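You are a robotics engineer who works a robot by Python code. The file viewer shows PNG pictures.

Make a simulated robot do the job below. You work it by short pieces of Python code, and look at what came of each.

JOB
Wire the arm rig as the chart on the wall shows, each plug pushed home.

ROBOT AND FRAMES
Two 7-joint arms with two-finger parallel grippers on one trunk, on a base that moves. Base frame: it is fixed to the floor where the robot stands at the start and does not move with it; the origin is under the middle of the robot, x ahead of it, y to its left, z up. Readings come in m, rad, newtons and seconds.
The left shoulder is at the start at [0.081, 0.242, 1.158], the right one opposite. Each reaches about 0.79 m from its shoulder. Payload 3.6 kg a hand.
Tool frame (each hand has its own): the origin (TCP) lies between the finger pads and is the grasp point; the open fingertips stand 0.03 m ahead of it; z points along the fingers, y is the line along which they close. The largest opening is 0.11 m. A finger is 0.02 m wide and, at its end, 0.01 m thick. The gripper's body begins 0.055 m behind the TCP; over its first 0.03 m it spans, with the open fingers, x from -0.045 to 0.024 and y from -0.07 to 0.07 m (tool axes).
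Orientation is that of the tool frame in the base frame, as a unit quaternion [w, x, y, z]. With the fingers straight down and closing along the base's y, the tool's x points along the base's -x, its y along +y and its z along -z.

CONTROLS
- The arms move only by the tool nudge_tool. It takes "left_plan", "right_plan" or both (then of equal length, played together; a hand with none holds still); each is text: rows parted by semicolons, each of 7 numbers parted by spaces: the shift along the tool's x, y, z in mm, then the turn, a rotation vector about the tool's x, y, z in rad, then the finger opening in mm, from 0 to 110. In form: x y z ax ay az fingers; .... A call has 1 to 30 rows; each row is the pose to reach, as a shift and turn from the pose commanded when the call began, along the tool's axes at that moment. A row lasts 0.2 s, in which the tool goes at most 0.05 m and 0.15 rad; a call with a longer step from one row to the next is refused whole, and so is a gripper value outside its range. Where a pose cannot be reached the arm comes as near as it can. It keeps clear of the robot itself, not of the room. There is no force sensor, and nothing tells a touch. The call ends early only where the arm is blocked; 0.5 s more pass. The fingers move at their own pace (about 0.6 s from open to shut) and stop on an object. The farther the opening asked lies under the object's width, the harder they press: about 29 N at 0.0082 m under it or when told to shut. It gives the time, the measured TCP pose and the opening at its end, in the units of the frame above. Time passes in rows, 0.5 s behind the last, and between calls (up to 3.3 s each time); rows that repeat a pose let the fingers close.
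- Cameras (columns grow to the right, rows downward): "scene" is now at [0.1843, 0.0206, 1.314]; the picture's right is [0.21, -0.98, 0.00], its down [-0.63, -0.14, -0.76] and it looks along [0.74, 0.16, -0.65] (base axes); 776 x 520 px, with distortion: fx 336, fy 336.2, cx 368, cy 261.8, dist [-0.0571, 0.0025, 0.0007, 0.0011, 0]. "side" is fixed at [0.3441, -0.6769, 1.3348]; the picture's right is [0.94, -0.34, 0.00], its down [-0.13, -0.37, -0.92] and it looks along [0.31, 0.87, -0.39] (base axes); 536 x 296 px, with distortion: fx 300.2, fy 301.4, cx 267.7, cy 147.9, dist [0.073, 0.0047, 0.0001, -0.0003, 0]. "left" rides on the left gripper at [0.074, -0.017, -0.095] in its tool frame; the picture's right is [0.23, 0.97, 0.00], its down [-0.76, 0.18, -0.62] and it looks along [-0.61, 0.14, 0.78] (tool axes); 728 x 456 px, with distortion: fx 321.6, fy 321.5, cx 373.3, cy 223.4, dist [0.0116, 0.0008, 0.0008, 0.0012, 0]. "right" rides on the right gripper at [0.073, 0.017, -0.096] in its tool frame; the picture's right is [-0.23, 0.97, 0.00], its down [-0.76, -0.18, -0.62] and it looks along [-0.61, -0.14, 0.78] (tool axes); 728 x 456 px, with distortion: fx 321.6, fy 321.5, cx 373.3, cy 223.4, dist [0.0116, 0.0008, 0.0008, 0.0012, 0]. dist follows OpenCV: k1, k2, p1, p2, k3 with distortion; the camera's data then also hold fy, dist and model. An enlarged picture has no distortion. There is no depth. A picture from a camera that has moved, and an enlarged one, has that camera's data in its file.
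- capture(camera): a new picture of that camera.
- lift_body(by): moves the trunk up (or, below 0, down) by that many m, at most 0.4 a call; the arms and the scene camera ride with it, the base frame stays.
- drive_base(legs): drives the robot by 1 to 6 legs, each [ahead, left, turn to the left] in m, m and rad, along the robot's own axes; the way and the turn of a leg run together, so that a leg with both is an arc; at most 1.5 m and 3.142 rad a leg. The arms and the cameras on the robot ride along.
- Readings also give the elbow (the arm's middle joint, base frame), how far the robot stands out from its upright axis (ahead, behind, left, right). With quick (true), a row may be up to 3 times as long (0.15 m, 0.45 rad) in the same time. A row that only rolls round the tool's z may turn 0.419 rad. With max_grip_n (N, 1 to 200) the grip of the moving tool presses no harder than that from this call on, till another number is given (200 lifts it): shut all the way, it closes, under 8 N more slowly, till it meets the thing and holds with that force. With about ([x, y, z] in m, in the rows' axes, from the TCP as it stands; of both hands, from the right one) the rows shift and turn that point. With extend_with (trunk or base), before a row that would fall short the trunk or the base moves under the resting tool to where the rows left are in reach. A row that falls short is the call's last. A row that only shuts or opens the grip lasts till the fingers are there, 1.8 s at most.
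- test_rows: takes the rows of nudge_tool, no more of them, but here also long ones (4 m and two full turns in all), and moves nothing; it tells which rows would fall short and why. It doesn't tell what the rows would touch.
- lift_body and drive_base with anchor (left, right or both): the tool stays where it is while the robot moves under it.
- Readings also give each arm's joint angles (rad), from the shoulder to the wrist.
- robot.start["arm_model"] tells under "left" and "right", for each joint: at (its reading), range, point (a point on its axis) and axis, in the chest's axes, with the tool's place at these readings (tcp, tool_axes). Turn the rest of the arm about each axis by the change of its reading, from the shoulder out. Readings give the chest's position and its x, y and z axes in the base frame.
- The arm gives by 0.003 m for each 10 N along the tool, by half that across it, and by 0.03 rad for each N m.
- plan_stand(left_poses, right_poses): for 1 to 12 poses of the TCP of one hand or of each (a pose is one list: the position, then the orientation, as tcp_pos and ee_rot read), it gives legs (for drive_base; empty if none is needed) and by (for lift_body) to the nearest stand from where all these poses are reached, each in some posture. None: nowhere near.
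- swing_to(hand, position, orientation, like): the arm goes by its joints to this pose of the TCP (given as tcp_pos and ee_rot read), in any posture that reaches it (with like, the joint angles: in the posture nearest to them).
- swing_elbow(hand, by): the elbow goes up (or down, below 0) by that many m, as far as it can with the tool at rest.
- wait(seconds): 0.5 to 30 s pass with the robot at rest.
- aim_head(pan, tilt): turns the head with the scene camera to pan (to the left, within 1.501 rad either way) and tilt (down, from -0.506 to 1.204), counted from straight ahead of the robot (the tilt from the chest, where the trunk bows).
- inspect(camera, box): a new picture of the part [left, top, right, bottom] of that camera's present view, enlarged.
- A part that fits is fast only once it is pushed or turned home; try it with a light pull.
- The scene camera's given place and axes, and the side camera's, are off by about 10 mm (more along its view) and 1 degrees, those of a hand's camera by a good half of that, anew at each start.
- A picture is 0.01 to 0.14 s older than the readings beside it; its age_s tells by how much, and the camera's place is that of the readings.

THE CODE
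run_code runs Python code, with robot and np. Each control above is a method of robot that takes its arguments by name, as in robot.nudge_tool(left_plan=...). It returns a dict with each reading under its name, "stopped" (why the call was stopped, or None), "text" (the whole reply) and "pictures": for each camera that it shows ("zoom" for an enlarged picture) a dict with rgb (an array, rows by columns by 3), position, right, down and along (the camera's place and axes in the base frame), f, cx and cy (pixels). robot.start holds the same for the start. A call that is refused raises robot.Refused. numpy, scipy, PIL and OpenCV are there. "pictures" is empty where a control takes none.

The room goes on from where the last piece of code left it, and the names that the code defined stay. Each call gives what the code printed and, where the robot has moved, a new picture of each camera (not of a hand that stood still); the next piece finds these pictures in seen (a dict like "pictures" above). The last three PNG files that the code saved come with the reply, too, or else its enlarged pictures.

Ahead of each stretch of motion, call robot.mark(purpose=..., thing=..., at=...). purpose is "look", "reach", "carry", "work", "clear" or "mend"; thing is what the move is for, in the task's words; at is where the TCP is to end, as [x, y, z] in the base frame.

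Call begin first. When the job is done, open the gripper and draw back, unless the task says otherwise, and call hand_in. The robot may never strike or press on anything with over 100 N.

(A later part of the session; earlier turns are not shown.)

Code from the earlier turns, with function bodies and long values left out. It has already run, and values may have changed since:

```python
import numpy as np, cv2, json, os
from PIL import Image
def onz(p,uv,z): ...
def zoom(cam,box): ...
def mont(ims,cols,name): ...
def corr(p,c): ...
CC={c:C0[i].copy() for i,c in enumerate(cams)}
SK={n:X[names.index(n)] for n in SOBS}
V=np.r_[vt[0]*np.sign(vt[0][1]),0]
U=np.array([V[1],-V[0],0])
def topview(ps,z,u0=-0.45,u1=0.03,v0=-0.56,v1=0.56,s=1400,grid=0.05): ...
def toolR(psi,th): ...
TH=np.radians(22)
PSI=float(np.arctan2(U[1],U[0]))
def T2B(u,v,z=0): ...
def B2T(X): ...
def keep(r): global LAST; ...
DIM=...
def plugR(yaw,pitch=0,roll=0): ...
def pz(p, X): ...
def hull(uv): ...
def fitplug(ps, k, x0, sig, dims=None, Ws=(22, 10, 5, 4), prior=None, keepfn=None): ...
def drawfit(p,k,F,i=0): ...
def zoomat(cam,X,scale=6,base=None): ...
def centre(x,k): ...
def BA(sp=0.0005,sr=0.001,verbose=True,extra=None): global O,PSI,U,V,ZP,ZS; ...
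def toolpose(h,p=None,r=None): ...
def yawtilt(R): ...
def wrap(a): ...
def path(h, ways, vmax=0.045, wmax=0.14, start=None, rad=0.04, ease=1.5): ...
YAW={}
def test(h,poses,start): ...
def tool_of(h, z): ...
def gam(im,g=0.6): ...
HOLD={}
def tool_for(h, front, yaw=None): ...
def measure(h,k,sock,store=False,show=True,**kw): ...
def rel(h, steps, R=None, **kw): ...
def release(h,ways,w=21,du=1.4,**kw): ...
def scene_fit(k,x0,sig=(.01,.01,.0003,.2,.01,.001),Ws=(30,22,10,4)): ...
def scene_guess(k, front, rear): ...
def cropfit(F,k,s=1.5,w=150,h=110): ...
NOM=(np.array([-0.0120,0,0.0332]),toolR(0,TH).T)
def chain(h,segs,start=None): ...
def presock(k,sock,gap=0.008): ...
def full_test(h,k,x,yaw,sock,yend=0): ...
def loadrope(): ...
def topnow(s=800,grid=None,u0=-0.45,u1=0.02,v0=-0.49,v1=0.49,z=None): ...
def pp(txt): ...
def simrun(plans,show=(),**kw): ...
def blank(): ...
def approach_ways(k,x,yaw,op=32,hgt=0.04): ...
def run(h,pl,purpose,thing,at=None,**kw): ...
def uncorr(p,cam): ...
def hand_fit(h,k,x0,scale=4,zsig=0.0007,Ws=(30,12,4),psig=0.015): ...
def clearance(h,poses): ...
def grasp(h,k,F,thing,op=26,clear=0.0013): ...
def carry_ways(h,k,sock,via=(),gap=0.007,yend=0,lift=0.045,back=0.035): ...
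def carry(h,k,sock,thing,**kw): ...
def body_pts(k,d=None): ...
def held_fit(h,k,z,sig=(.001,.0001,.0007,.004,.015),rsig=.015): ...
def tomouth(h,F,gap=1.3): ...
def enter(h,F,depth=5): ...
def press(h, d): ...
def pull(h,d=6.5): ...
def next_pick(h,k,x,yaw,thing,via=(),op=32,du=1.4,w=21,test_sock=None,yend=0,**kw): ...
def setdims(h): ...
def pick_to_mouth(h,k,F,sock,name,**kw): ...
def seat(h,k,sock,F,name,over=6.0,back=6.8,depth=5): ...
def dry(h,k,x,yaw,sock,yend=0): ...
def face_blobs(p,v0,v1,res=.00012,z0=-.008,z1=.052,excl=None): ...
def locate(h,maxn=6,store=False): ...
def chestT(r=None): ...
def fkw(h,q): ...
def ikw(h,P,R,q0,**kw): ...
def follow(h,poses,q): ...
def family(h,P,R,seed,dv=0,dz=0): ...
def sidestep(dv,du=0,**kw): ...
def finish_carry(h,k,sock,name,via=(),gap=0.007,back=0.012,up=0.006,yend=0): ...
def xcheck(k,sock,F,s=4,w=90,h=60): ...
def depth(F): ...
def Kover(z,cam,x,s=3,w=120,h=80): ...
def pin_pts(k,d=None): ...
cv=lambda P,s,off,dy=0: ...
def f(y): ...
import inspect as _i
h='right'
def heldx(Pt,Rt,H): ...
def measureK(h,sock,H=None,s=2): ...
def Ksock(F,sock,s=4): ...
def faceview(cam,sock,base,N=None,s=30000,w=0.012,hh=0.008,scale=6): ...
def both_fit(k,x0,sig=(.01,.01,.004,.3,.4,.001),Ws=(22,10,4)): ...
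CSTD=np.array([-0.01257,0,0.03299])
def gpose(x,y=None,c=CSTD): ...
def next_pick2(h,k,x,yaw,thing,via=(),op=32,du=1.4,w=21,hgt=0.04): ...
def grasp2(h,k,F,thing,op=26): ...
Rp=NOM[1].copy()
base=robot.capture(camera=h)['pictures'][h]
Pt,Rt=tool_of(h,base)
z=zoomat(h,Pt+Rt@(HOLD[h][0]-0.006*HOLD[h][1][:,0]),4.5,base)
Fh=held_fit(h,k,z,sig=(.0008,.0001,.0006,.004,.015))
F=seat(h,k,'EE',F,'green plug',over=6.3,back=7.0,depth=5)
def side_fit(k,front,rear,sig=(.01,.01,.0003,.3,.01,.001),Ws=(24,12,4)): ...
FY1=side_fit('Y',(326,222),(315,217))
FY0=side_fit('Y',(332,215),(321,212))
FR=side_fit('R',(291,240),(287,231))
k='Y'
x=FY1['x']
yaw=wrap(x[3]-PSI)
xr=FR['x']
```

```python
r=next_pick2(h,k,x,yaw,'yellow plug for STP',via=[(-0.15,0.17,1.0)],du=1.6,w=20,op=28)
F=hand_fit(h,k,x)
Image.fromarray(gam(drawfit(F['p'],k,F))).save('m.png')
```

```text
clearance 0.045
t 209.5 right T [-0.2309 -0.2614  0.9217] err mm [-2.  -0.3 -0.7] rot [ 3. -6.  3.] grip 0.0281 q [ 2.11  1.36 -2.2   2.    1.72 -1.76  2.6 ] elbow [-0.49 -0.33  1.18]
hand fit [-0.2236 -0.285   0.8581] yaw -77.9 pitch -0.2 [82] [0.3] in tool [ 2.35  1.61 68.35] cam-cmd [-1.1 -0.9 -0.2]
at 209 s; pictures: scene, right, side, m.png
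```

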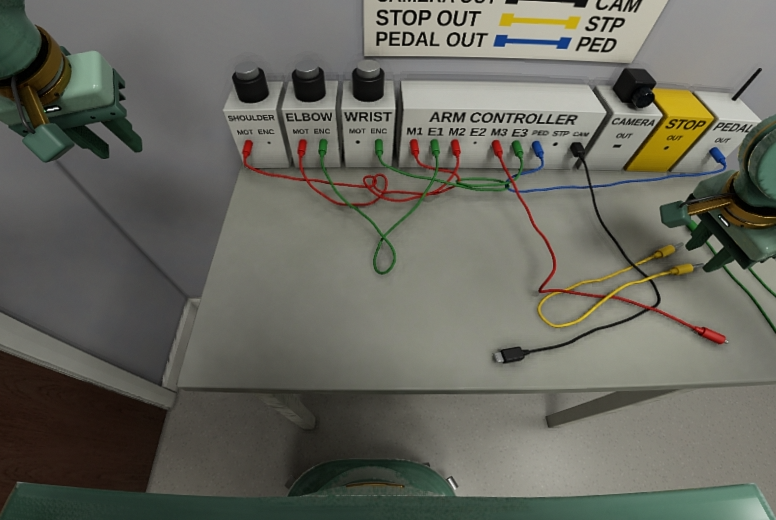

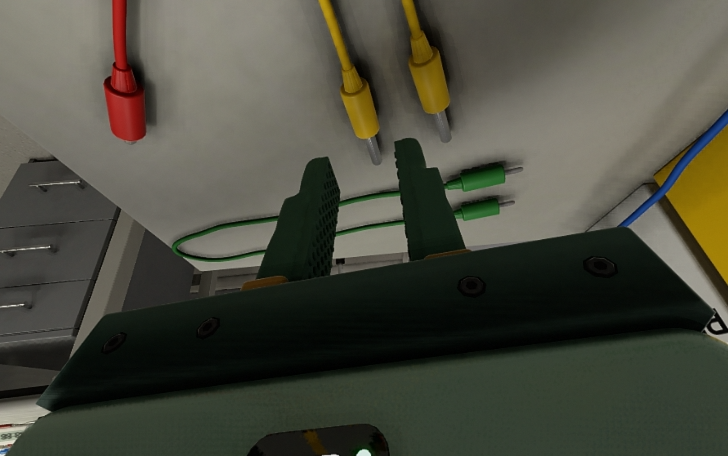

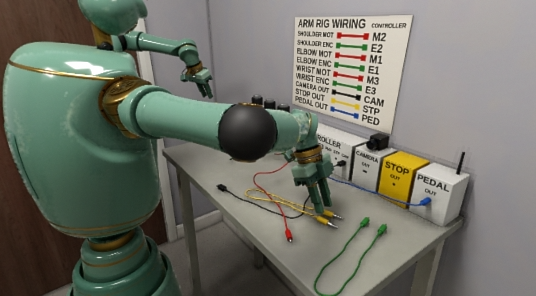

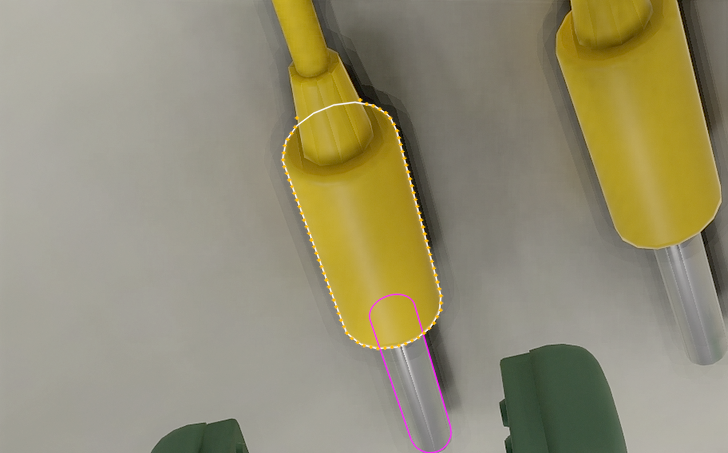

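```python
x0=FY0['x']
ps=[corr(zoomat(c,centre(x0,k),6,robot.capture(camera=c)['pictures'][c]),CC[c]) for c in('scene','side')]
Fb=fitplug(ps,k,x0,(.003,.003,.002,.05,.03,.001),dims=['r','L'],Ws=(10,4));print(B2T(Fb['x'][:3]),Fb['dims'],Fb['n'],Fb['med'])
ps=[corr(zoomat(c,centre(x,k),6,robot.capture(camera=c)['pictures'][c]),CC[c]) for c in('scene','side')]
Fb=fitplug(ps,k,x,(.003,.003,.002,.05,.03,.001),dims=['r','L'],Ws=(10,4));print(B2T(Fb['x'][:3]),Fb['dims'],Fb['n'],Fb['med'])
Fb=fitplug(ps+[F['p']],k,F['x'],(.003,.003,.002,.05,.03,.001),dims=['r','L'],Ws=(10,4));print(B2T(Fb['x'][:3]),Fb['dims'],Fb['n'],Fb['med'])
blank()
```

```text
[-0.1866 -0.2714  0.8561] {'r': 0.00702, 'L': 0.02809} [82, 90] [0.13, 0.37]
[-0.2224 -0.2858  0.8558] {'r': 0.00694, 'L': 0.0297} [86, 82] [0.28, 0.35]
[-0.2235 -0.2859  0.8571] {'r': 0.00709, 'L': 0.02829} [85, 83, 82] [2.81, 1.29, 0.13]
at 209 s; pictures: none, as the robot has not moved
```

```python
dv=F['x'][:3]-F['p']['position'];dv=np.array(dv)/np.linalg.norm(dv);F['x'][:3]+=dv*0.0012;print(B2T(F['x'][:3]))
F=pick_to_mouth(h,k,F,'STP','yellow plug',op=23,lift=0.06,via=[(-0.185,-0.17,0.965),(-0.125,-0.112,0.965)],back=0.02)
xcheck(k,'STP',F)
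```

```text
[-0.2235 -0.2858  0.8573]
t 211.6 right T [-0.2274 -0.2617  0.8813] err mm [ 0.8  1.  -1.8] rot [ 3.  4. -5.] grip 0.0126 q [ 2.    1.32 -2.22  1.95  1.61 -1.62  2.58] elbow [-0.47 -0.32  1.17]
expected [-12.57  -0.    32.97] held [-13.18   0.16  33.01] pitch 1.03 [42] [0.58]
clearance 0.045
t 215.0 right T [-0.0594 -0.1068  0.9366] err mm [0.3 1.5 0.4] rot [-2.  0.  2.] grip 0.0126 q [ 1.85  0.92 -1.89  1.61  1.73 -1.25  1.1 ] elbow [-0.36 -0.26  1.18]
2 sockets 0 letters rms 0.43 N [-0.9 -0.5  0.1 -1.3 -0.3  0.7] | in hand [-13.48   0.11  33.33] [47] [0.44] | pitch 0.83 yaw 0.16 roll -3.30 tip mm [-6.98  0.45  1.03] face mm [-35.97   0.37   0.61]
t 215.7 stopped None moved mm [ 5.   0.3 -0.8] grip 0.0126
2 sockets 0 letters rms 0.57 N [-0.5 -0.4 -0.7 -1.7 -0.3  1. ] | in hand [-13.43   0.13  33.25] [45] [0.47] | pitch 1.09 yaw 0.11 roll -5.55 tip mm [-1.44  0.18 -0.19] face mm [-30.43   0.12  -0.74]
at 216 s; pictures: scene, right, side, fit.png, m.png
```

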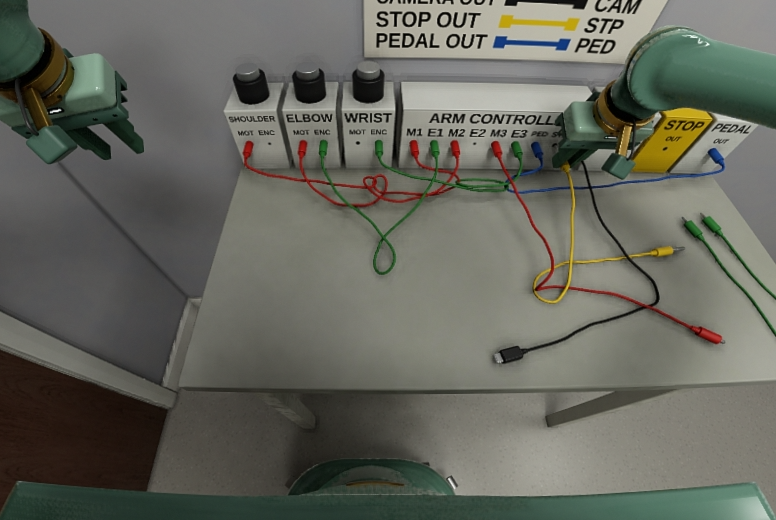

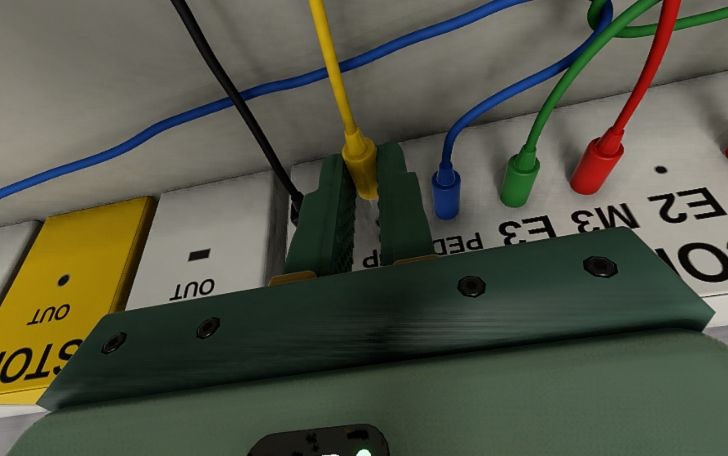

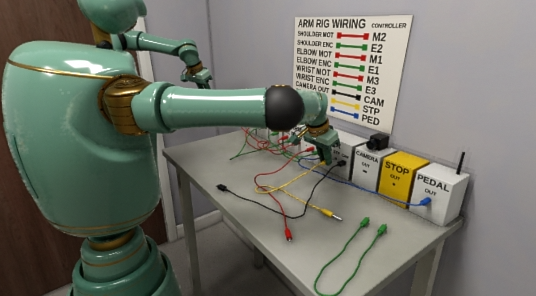

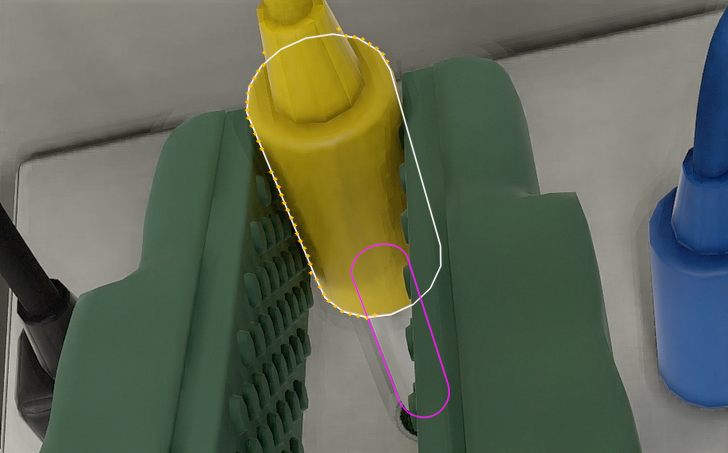

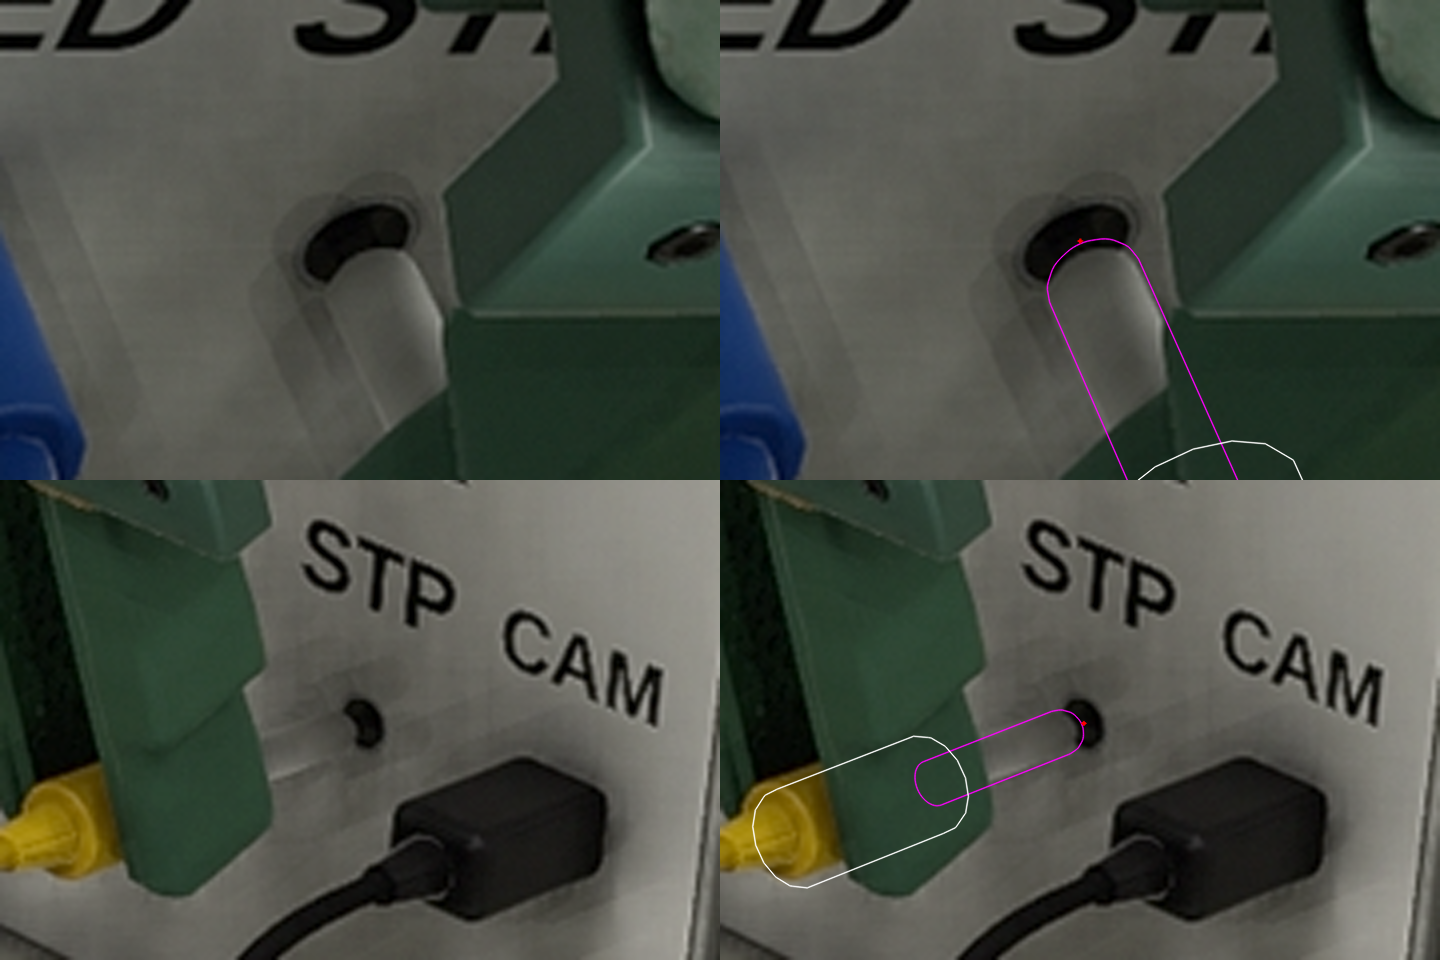

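```python
F['e']=np.array([-2.2,0.2,-0.3])/1000
F=seat(h,k,'STP',F,'yellow plug',over=8,back=8.6,depth=6);print(depth(F))
xcheck(k,'STP',F)
```

```text
t 217.3 stopped None moved mm [ 7.7 -1.   0. ] grip 0.0126
2 sockets 10 letters rms 0.57 N [-0.6 -0.3  0.5 -0.7 -0.5 -0.3] | in hand [-13.43   0.15  33.19] [43] [0.5] | pitch 1.03 yaw 0.22 roll 17.09 tip mm [ 6.7  -0.17  0.45] face mm [-22.3   -0.28  -0.07]
t 219.4 stopped None moved mm [24.4 -0.4 -1. ] grip 0.0126
2 sockets 9 letters rms 0.63 N [-0.3 -1.   0.3 -2.5 -1.   1. ] | in hand [-13.39   0.15  33.24] [45] [0.45] | pitch 0.85 yaw 0.14 roll -5.17 tip mm [31.09 -0.15 -0.1 ] face mm [ 2.1  -0.22 -0.53]
1.1413847613083865
at 219 s; pictures: scene, right, side, fit.png, m.png
```

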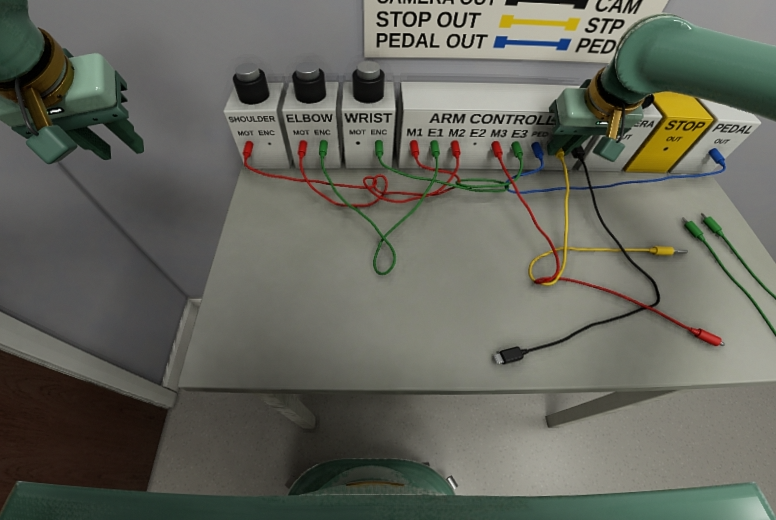

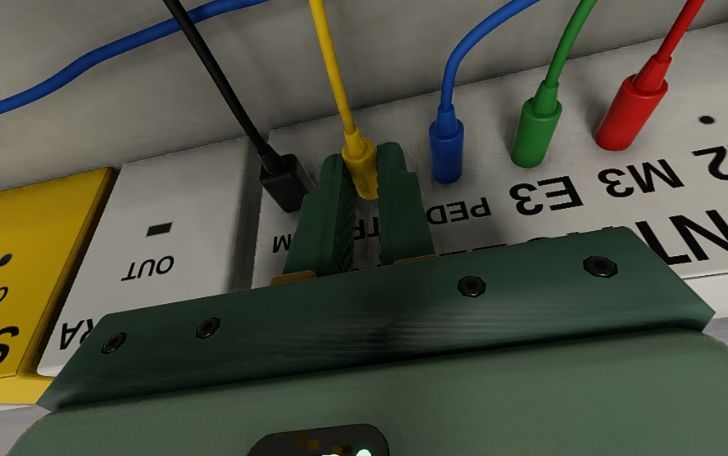

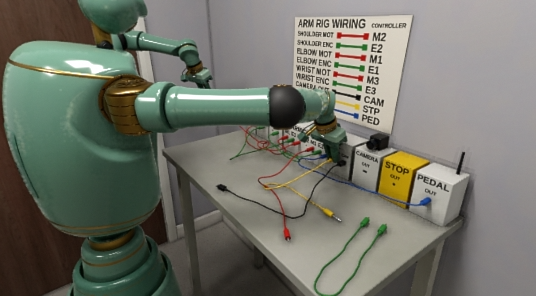

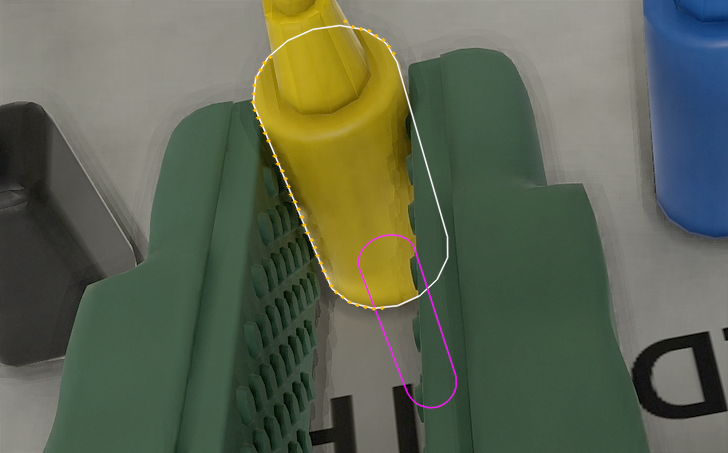

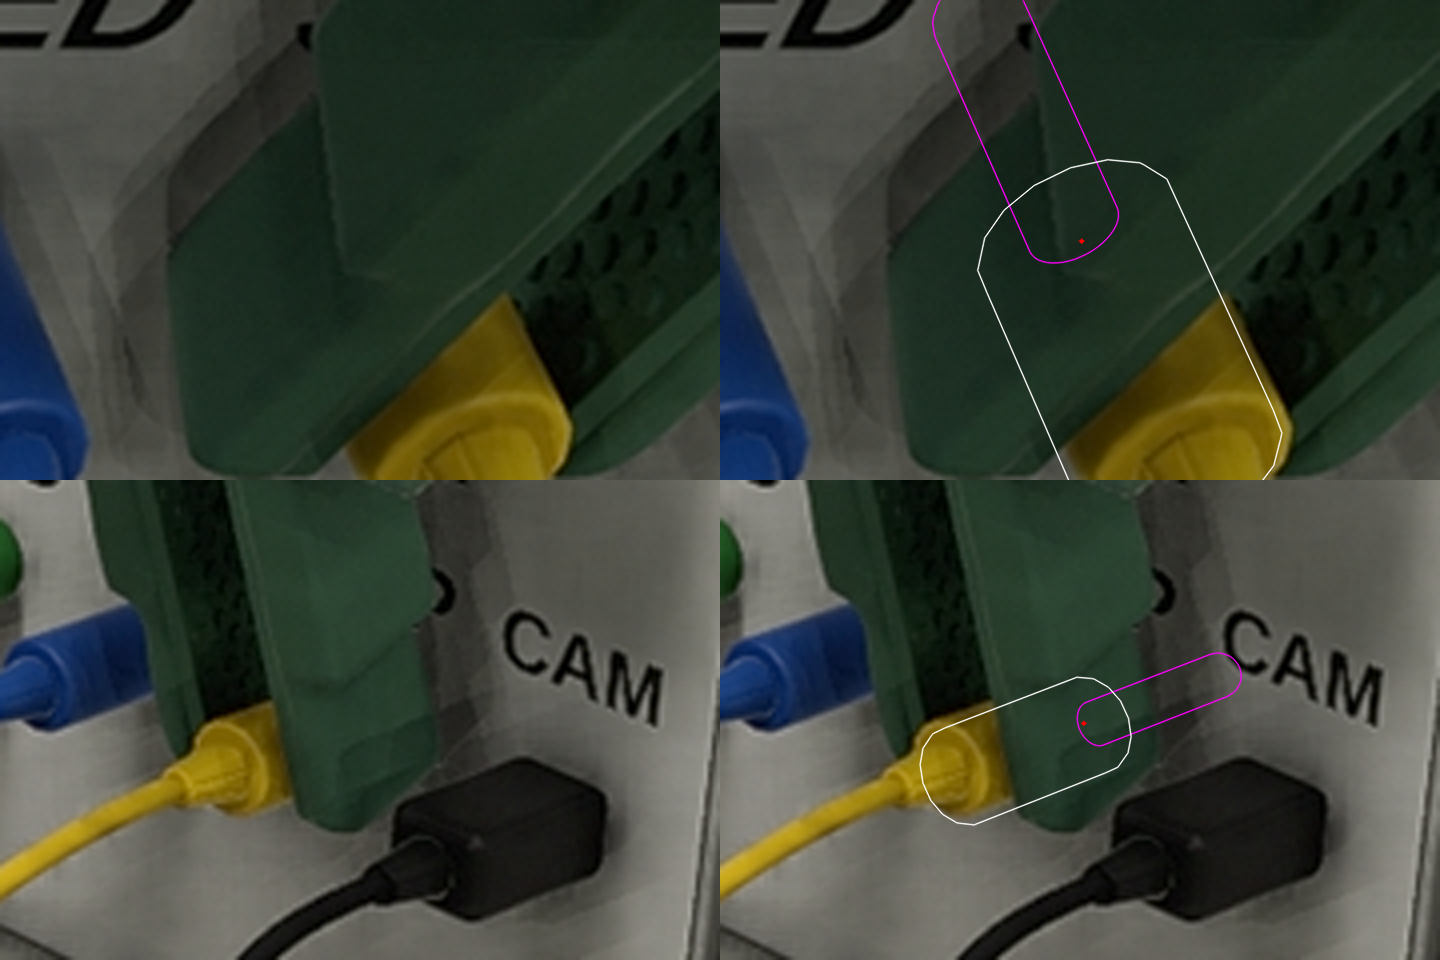

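```python
k='R';Fn=scene_fit(k,scene_guess(k,(719,341),(698,332)));x=Fn['x'];yaw=wrap(x[3]-PSI)
z1=zoom('scene',[500,220,620,300]);z2=zoom('side',[240,160,330,210])
mont([cv2.resize(gam(z1['rgb'],.75),None,fx=1.1,fy=1.1,interpolation=cv2.INTER_CUBIC),cv2.resize(gam(z2['rgb'],.75),None,fx=1.6,fy=1.6,interpolation=cv2.INTER_CUBIC)],2,'m.png')
b=robot.capture(camera='scene')['pictures']['scene']
ps=[corr(b,CC['scene'])]+[corr(zoom('scene',bb),CC['scene']) for bb in([440,130,776,390],[200,130,540,390])]
Image.fromarray(topview(ps,ZP-0.003,-0.45,0.02,-0.49,0.49,1400,0.05)).save('b.png')
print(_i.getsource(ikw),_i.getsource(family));print(LAST['right_joint angles'],[j['range'] for j in robot.start['arm_model']['right']['joints']] if 'joints' in robot.start['arm_model']['right'] else robot.start['arm_model']['right'])
```

```text
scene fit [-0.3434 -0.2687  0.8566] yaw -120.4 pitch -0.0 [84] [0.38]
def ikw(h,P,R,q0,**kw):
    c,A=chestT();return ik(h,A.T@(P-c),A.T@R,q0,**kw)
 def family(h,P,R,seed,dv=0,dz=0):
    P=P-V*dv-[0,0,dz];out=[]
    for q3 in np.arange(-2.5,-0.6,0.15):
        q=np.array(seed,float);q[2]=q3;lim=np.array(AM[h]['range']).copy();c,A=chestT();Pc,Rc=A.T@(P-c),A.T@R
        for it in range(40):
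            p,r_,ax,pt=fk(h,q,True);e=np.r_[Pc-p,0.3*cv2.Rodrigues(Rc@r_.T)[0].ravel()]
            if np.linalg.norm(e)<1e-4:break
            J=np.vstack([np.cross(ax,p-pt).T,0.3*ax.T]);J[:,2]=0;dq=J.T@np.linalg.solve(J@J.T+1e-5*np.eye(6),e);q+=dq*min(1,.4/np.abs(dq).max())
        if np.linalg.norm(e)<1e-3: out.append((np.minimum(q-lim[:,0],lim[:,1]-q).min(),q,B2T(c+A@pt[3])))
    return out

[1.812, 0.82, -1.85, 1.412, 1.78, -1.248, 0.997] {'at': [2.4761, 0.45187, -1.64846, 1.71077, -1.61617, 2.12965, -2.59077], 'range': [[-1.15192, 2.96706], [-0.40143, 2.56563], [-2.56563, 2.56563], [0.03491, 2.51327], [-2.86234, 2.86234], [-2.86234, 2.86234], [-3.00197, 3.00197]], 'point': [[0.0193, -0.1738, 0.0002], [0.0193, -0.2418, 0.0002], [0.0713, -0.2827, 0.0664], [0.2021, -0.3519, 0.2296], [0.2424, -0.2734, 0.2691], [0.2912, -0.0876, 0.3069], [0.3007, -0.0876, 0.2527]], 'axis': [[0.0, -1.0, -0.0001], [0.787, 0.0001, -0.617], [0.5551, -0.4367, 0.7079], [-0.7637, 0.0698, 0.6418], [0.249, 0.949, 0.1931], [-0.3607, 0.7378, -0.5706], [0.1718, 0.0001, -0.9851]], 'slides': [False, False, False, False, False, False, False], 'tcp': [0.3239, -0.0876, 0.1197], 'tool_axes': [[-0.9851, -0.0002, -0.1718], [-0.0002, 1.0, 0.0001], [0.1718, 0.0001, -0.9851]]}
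at 219 s; pictures: m.png, b.png
```

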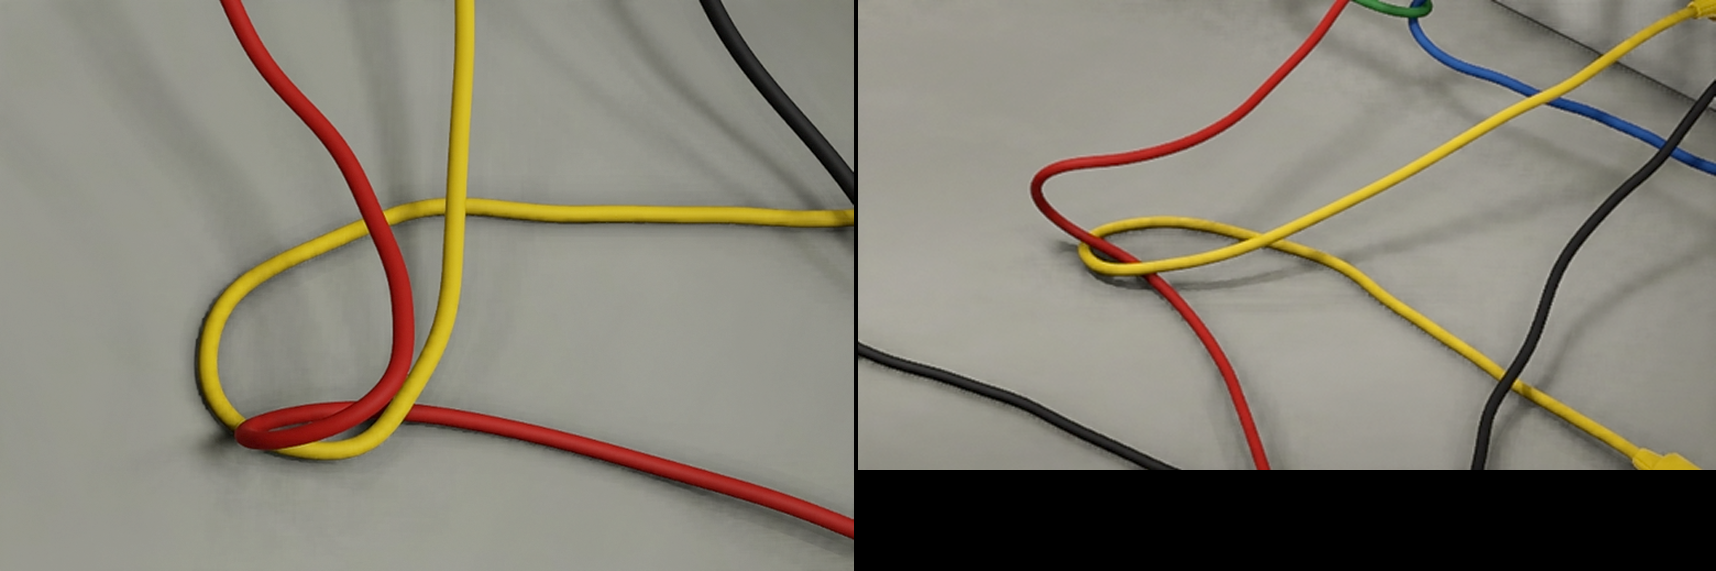

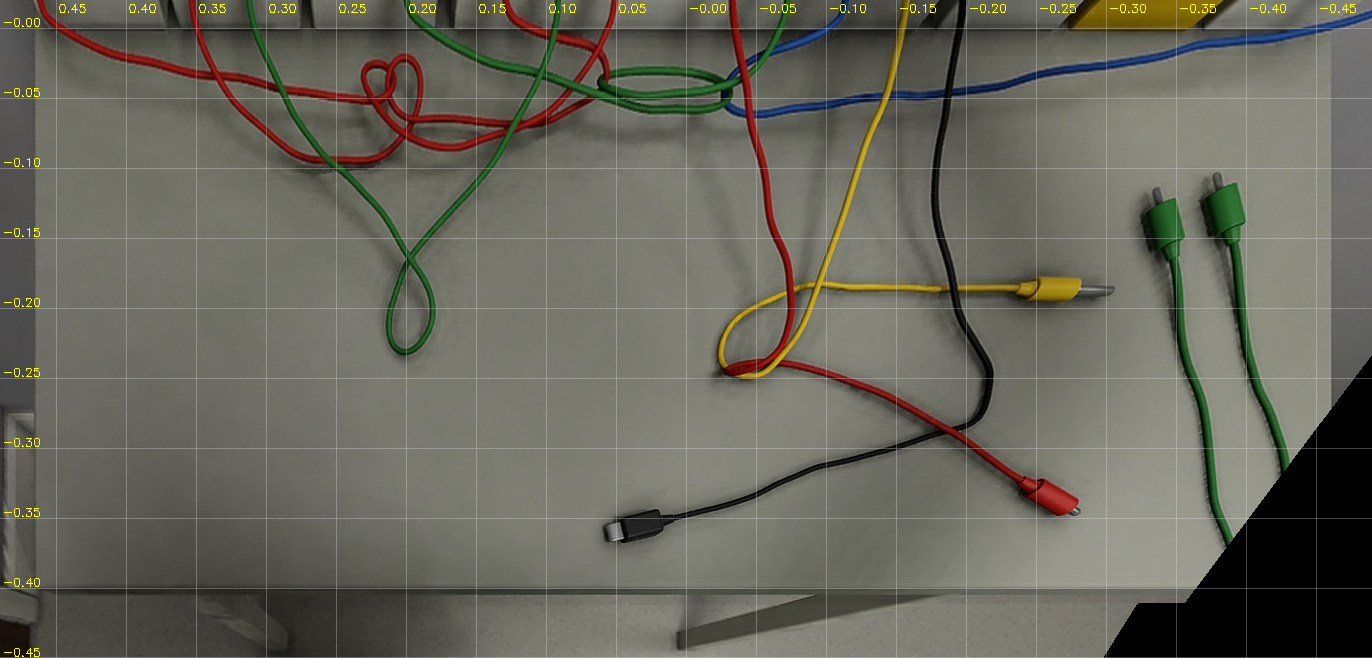

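```python
seed=[2.0,1.5,-2.2,2.1,1.6,-1.7,2.9]
for yd in(-120.4,-110,-100):
    xx=x.copy();xx[3]=PSI+np.radians(yd);G,y,th=gpose(xx)
    print(yd)
    for m,q,e in family(h,G,toolR(y,th),seed): print('  ',round(m,2),q.round(2),e.round(2))
    dry(h,k,xx,np.radians(yd),'WM')
dry(h,k,x,yaw+2*np.pi,'WM')
```

```text
-120.4
   -0.42 [ 2.26  1.46 -2.5   2.14  1.87 -1.89  3.43] [-0.52 -0.33  1.17]
   -0.43 [ 2.12  1.48 -2.35  2.14  1.87 -1.92  3.43] [-0.52 -0.33  1.16]
   -0.44 [ 1.98  1.49 -2.2   2.14  1.88 -1.95  3.44] [-0.52 -0.34  1.16]
   -0.44 [ 1.84  1.49 -2.05  2.14  1.88 -1.97  3.45] [-0.52 -0.34  1.15]
   -0.45 [ 1.7   1.5  -1.9   2.14  1.88 -1.99  3.45] [-0.53 -0.34  1.15]
   -0.45 [ 1.55  1.5  -1.75  2.14  1.88 -2.    3.46] [-0.53 -0.34  1.15]
   -0.46 [ 1.41  1.5  -1.6   2.14  1.89 -2.02  3.46] [-0.53 -0.34  1.15]
   -0.46 [ 1.26  1.5  -1.45  2.14  1.89 -2.03  3.46] [-0.53 -0.34  1.14]
   -0.47 [ 1.12  1.5  -1.3   2.14  1.89 -2.05  3.47] [-0.53 -0.34  1.14]
   -0.47 [ 0.98  1.49 -1.15  2.14  1.9  -2.06  3.47] [-0.53 -0.34  1.14]
   -0.48 [ 0.83  1.49 -1.    2.14  1.9  -2.08  3.48] [-0.53 -0.34  1.13]
   -0.49 [ 0.69  1.48 -0.85  2.14  1.9  -2.11  3.49] [-0.53 -0.34  1.13]
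   -0.49 [ 0.56  1.47 -0.7   2.14  1.91 -2.14  3.5 ] [-0.54 -0.33  1.12]
38 rows: right hand would fall short: row 8, 9, 10, 11, 12, 13 (row 8: joint 3, 7 at its end (1 is at the shoulder); short by 0.039 m and 0.279 rad; another posture of the arm reaches the last pose; with extend_with the robot looks for a place from which the rows are in reach)
-110
   -0.29 [ 2.26  1.51 -2.5   2.21  1.78 -1.91  3.29] [-0.53 -0.34  1.16]
   -0.29 [ 2.12  1.52 -2.35  2.21  1.78 -1.92  3.3 ] [-0.53 -0.34  1.16]
   -0.3 [ 1.97  1.52 -2.2   2.21  1.79 -1.94  3.3 ] [-0.53 -0.34  1.16]
   -0.3 [ 1.83  1.53 -2.05  2.21  1.79 -1.95  3.3 ] [-0.53 -0.34  1.15]
   -0.3 [ 1.68  1.53 -1.9   2.21  1.79 -1.96  3.3 ] [-0.54 -0.34  1.15]
   -0.3 [ 1.54  1.53 -1.75  2.21  1.79 -1.97  3.3 ] [-0.54 -0.34  1.15]
   -0.3 [ 1.39  1.53 -1.6   2.21  1.79 -1.98  3.31] [-0.54 -0.34  1.15]
   -0.31 [ 1.24  1.53 -1.45  2.21  1.8  -1.98  3.31] [-0.54 -0.34  1.15]
   -0.31 [ 1.1   1.53 -1.3   2.21  1.8  -1.99  3.31] [-0.54 -0.34  1.15]
   -0.31 [ 0.95  1.53 -1.15  2.21  1.8  -2.    3.31] [-0.54 -0.34  1.14]
   -0.31 [ 0.8   1.52 -1.    2.21  1.8  -2.01  3.31] [-0.54 -0.34  1.14]
   -0.31 [ 0.66  1.52 -0.85  2.21  1.8  -2.03  3.32] [-0.54 -0.34  1.14]
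   -0.32 [ 0.52  1.51 -0.7   2.21  1.81 -2.04  3.32] [-0.54 -0.34  1.14]
36 rows: right hand would fall short: row 8, 9, 10, 11, 12 (row 8: joint 3, 7 at its end (1 is at the shoulder); short by 0.043 m and 0.279 rad; another posture of the arm reaches the last pose; with extend_with the robot looks for a place from which the rows are in reach)
-100
   -0.14 [ 2.27  1.56 -2.5   2.27  1.69 -1.91  3.14] [-0.55 -0.34  1.15]
   -0.14 [ 2.12  1.56 -2.35  2.27  1.7  -1.92  3.14] [-0.55 -0.34  1.15]
   -0.14 [ 1.97  1.57 -2.2   2.27  1.7  -1.92  3.14] [-0.55 -0.34  1.15]
   -0.14 [ 1.82  1.57 -2.05  2.27  1.7  -1.92  3.14] [-0.55 -0.34  1.15]
   -0.14 [ 1.67  1.57 -1.9   2.27  1.7  -1.92  3.14] [-0.55 -0.34  1.15]
   -0.14 [ 1.52  1.57 -1.75  2.27  1.7  -1.92  3.14] [-0.55 -0.34  1.15]
   -0.14 [ 1.37  1.57 -1.6   2.27  1.7  -1.92  3.14] [-0.55 -0.34  1.15]
   -0.14 [ 1.22  1.57 -1.45  2.27  1.7  -1.92  3.14] [-0.55 -0.34  1.15]
   -0.14 [ 1.07  1.57 -1.3   2.27  1.7  -1.92  3.14] [-0.55 -0.34  1.15]
   -0.14 [ 0.92  1.57 -1.15  2.27  1.7  -1.92  3.14] [-0.55 -0.34  1.15]
   -0.14 [ 0.77  1.57 -1.    2.27  1.7  -1.93  3.14] [-0.55 -0.34  1.15]
   -0.14 [ 0.62  1.56 -0.85  2.27  1.7  -1.93  3.14] [-0.55 -0.34  1.15]
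   -0.14 [ 0.47  1.56 -0.7   2.27  1.7  -1.93  3.14] [-0.55 -0.34  1.15]
34 rows: right hand would fall short: row 7, 8, 9, 10 (row 7: joint 7 at its end (1 is at the shoulder); short by 0.023 m and 0.122 rad; another posture of the arm reaches the last pose; with extend_with the robot looks for a place from which the rows are in reach)
68 rows: every row is in reach
at 219 s; pictures: scene, side
```

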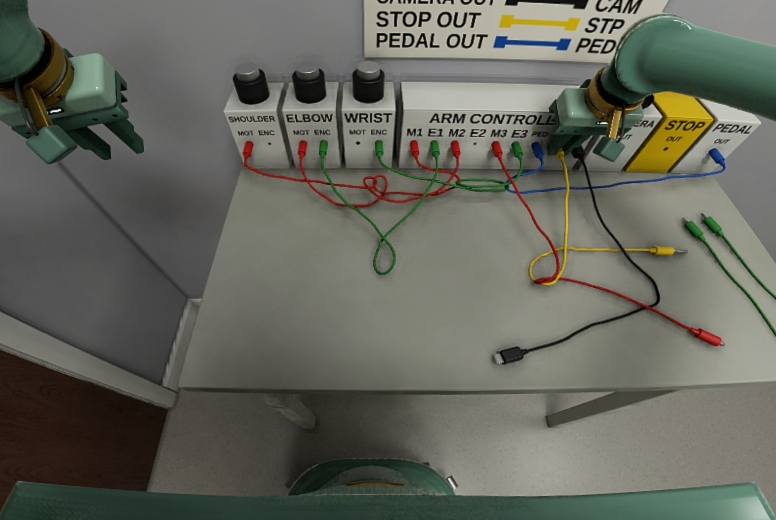

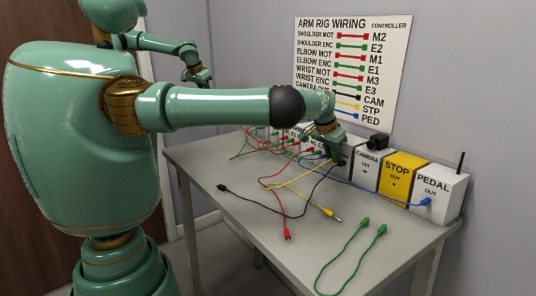

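```python
yaw=wrap(x[3]-PSI)+2*np.pi
r=next_pick2(h,k,x,yaw,'red plug for WRIST MOT',via=[(-0.19,-0.15,0.995)],du=1.8,w=20,op=30)
F=hand_fit(h,k,x)
Image.fromarray(gam(drawfit(F['p'],k,F))).save('m.png')
```

```text
clearance 0.043
t 227.4 right T [-0.3326 -0.2483  0.9225] err mm [-1.2 -0.7  0. ] rot [-1.  1. -2.] grip 0.0298 q [ 1.42  1.54 -1.47  2.19  2.06 -2.18 -2.75] elbow [-0.54 -0.34  1.15]
hand fit [-0.3442 -0.2673  0.8558] yaw -120.9 pitch -0.2 [82] [0.15] in tool [ 3.28  1.67 71.07] cam-cmd [-2.8  0.9  0.5]
at 227 s; pictures: scene, right, side, m.png
```

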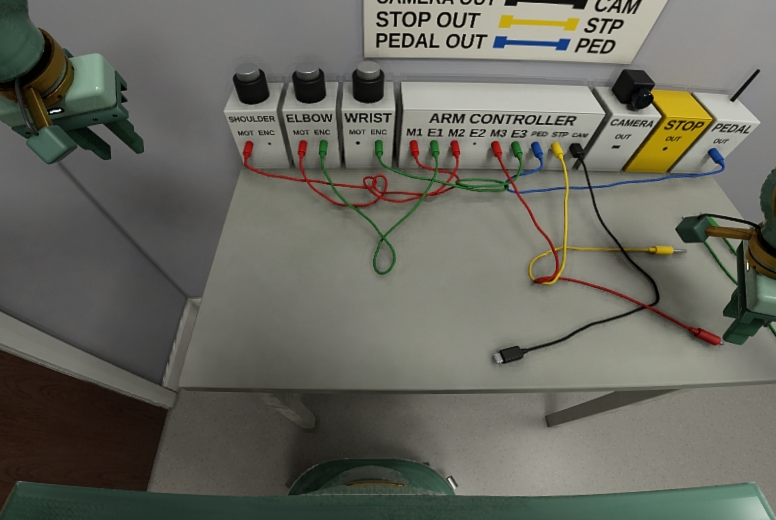

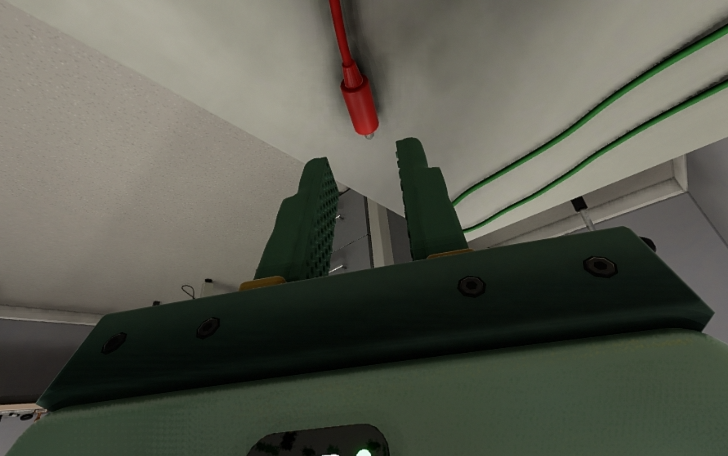

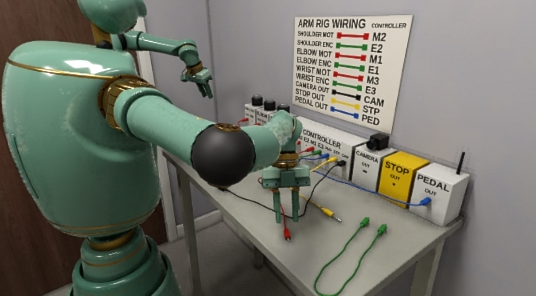

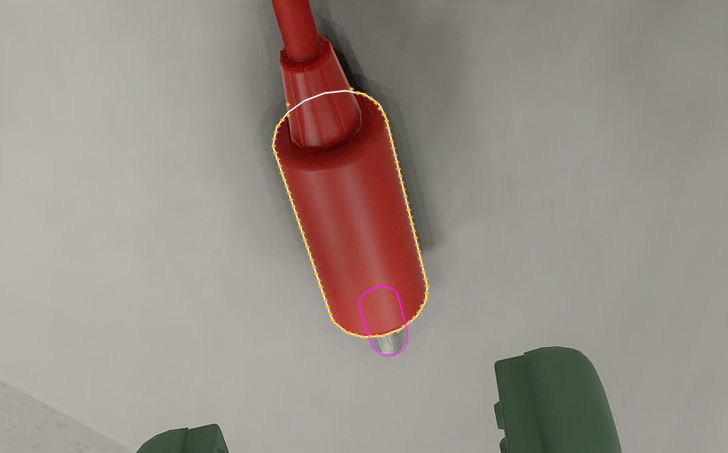

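```python
def carry2(h,k,sock,name,via,gap=0.007,lift=0.05,back=0.025,dry_=False,start=None):
    P0,R0=start or toolpose(h);P,yw,th=tool_for(h,SK[sock]-U*(DIM[k]['Lp']+gap));yw=PSI+wrap(yw-PSI)
    w=[(P0+[0,0,0.012],YAW[h],yawtilt(R0)[1],0),(P0+[0,0,lift],None,None,0)]+[(T2B(*q[:3]),PSI+np.radians(q[3]) if len(q)>3 else None,TH,0) for q in via]+[(P-U*back+[0,0,0.022],yw,th,0),(P-U*0.008,yw,th,0)]
    pl=path(h,w,vmax=0.04,ease=2,start=(P0,R0));pl[0].extend([(P-U*0.003,toolR(yw,th),0,yw),(P,toolR(yw,th),0,yw)]);print('clearance',round(clearance(h,pl[0]),3))
    if dry_: return pl
    return run(h,pl,'carry',name+' to '+sock)
def at_mouth(h,k,sock,name):
    F=measure(h,k,sock);e=F['e']*1000
    if abs(e[1])>4 or abs(e[2])>4 or not -12<e[0]<-3 or F['n'][0]<25 or abs(F['x'][4])>0.06: return F
    robot.mark(purpose='work',thing=name+' into '+sock,at=(toolpose(h)[0]+U*(DIM[k]['Lp']-F['e'][0])).tolist())
    tomouth(h,F);return measure(h,k,sock)
via=[(-0.345,-0.17,0.965,205),(-0.325,-0.04,0.975,150),(-0.265,0.08,0.98,95),(-0.165,0.2,0.975,40)]
HOLD[h]=(CSTD,NOM[1]);pl=carry2(h,k,'WM','red plug',via,dry_=True,lift=0.02)
if 'every row' in test(h,*pl)['text']:
    F['x'][2]+=0.0004
    Fh=grasp2(h,k,F,'red plug for WRIST MOT')
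    if 0.0118<LAST[h+'_grip_width']<0.014:
        r=carry2(h,k,'WM','red plug',via)
        if r and not r['stopped']:
            F=at_mouth(h,k,'WM','red plug');xcheck(k,'WM',F)
```

```text
clearance 0.027
35 rows: every row is in reach
t 228.9 right T [-0.3319 -0.2493  0.8821] err mm [ 0.8 -2.4 -0.4] rot [4. 5. 6.] grip 0.0127 q [ 1.33  1.5  -1.52  2.14  1.89 -2.02 -2.83] elbow [-0.53 -0.34  1.15]
expected [-12.42  -0.    33.36] held [-12.41   0.13  33.59] pitch 0.61 [47] [0.47]
clearance 0.026
t 236.8 right T [-0.0382  0.2403  0.9371] err mm [2.  0.2 0.2] rot [-2. -7. -5.] grip 0.0127 q [ 1.74  0.   -1.74  1.1   1.73 -1.5   1.61] elbow [-0.27  0.    1.16]
1 sockets 11 letters rms 0.46 N [-1.2 -0.4  0.5 -1.2 -0.4 -0.7] | in hand [-12.37   0.09  33.84] [48] [0.82] | pitch 0.38 yaw -0.00 roll -5.05 tip mm [-5.27 -0.99  0.52] face mm [-14.77  -0.99   0.46]
t 237.6 stopped None moved mm [ 4.1  0.4 -0.4] grip 0.0127
1 sockets 12 letters rms 0.44 N [-0.8 -1.7  0.6 -1.3 -0.6 -1.8] | in hand [-12.38   0.09  33.76] [48] [0.83] | pitch 0.41 yaw 0.01 roll 16.61 tip mm [-1.64  0.22  0.67] face mm [-11.14   0.22   0.6 ]
at 238 s; pictures: scene, right, side, fit.png, m.png
```

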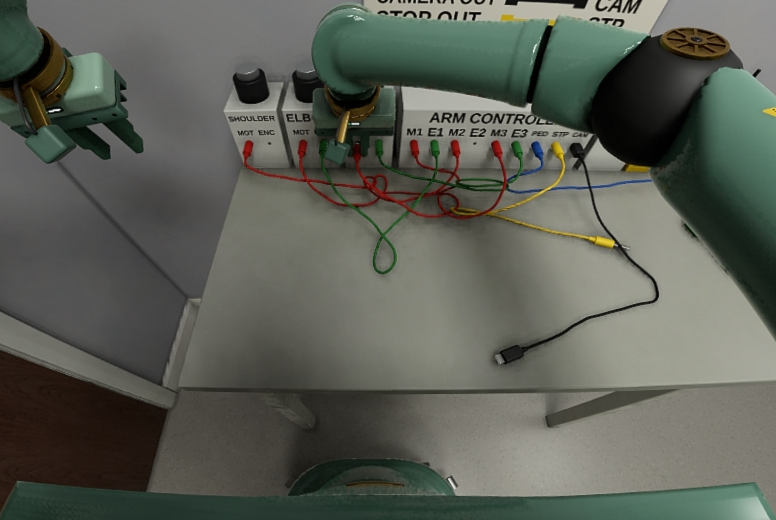

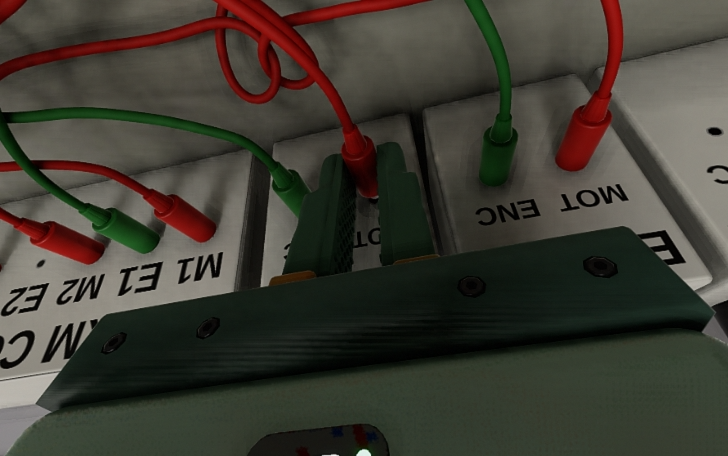

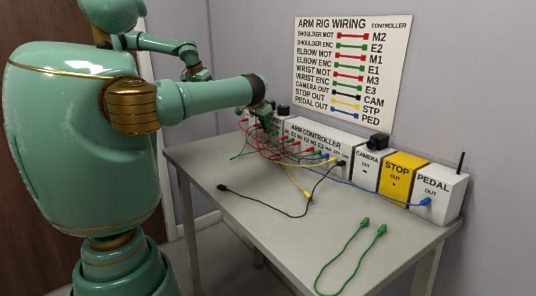

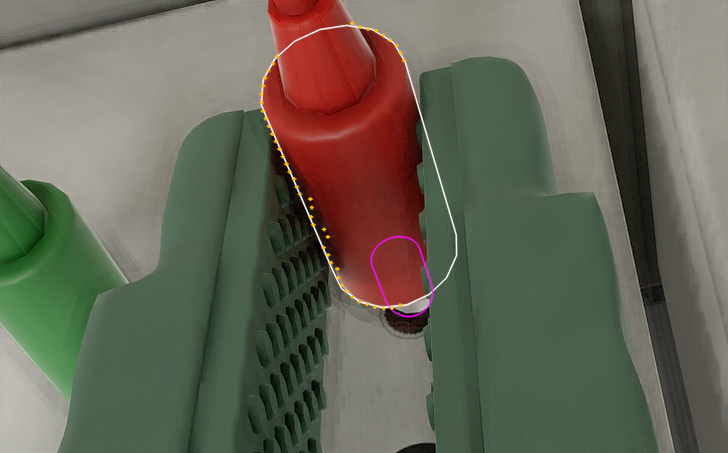

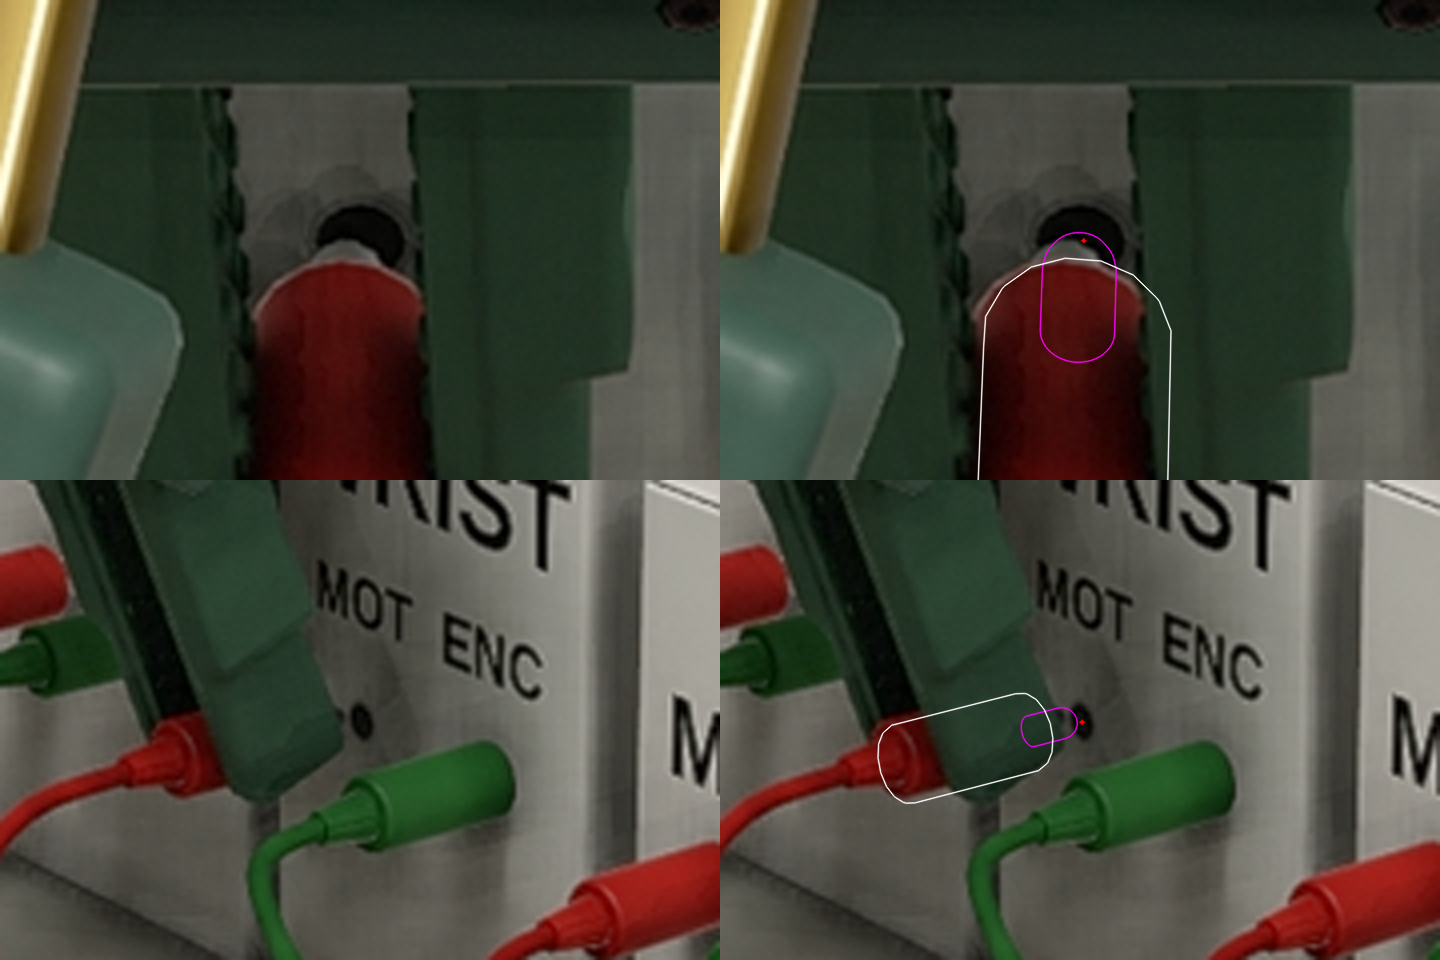

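```python
def holeview(F,k,sock,rh,s=5):
    p=F['p'];uv=pz(p,SK[sock])[0].round().astype(int);off=np.maximum(uv-[85,75],0);im=cv2.resize(gam(p['rgb'],.5)[off[1]:off[1]+130,off[0]:off[0]+150],None,fx=s,fy=s,interpolation=cv2.INTER_CUBIC);im2=im.copy();T=lambda q:np.round(((q-off+.5)*s-.5)*8).astype(np.int32)
    cv2.polylines(im2,[T(pz(p,np.array([SK[sock]+V*np.cos(a)*rh+[0,0,np.sin(a)*rh] for a in np.linspace(0,6.283,40)])))],True,(255,255,0),1,cv2.LINE_AA,3)
    x=F['x']
    for P_,c in((pin_pts(k),(255,0,255)),(body_pts(k),(255,255,255))): cv2.polylines(im2,[T(hull(pz(p,x[:3]+P_@plugR(*x[3:]).T)))],True,c,1,cv2.LINE_AA,3)
    return [im,im2]
bs=robot.capture(camera='scene')['pictures']['scene'];print('scene cam',B2T(np.array(corr(bs,CC['scene'])['position'])),'hand cam',B2T(np.array(F['p']['position'])))
mont(holeview(F,k,'WM',0.0032)+[faceview('scene','WM',bs),faceview(h,'WM',robot.capture(camera=h)['pictures'][h],F['N'])],2,'m.png')
```

```text
scene cam [-0.4893  0.22    1.2883] hand cam [-0.1364  0.2597  1.0061]
at 238 s; pictures: m.png
```

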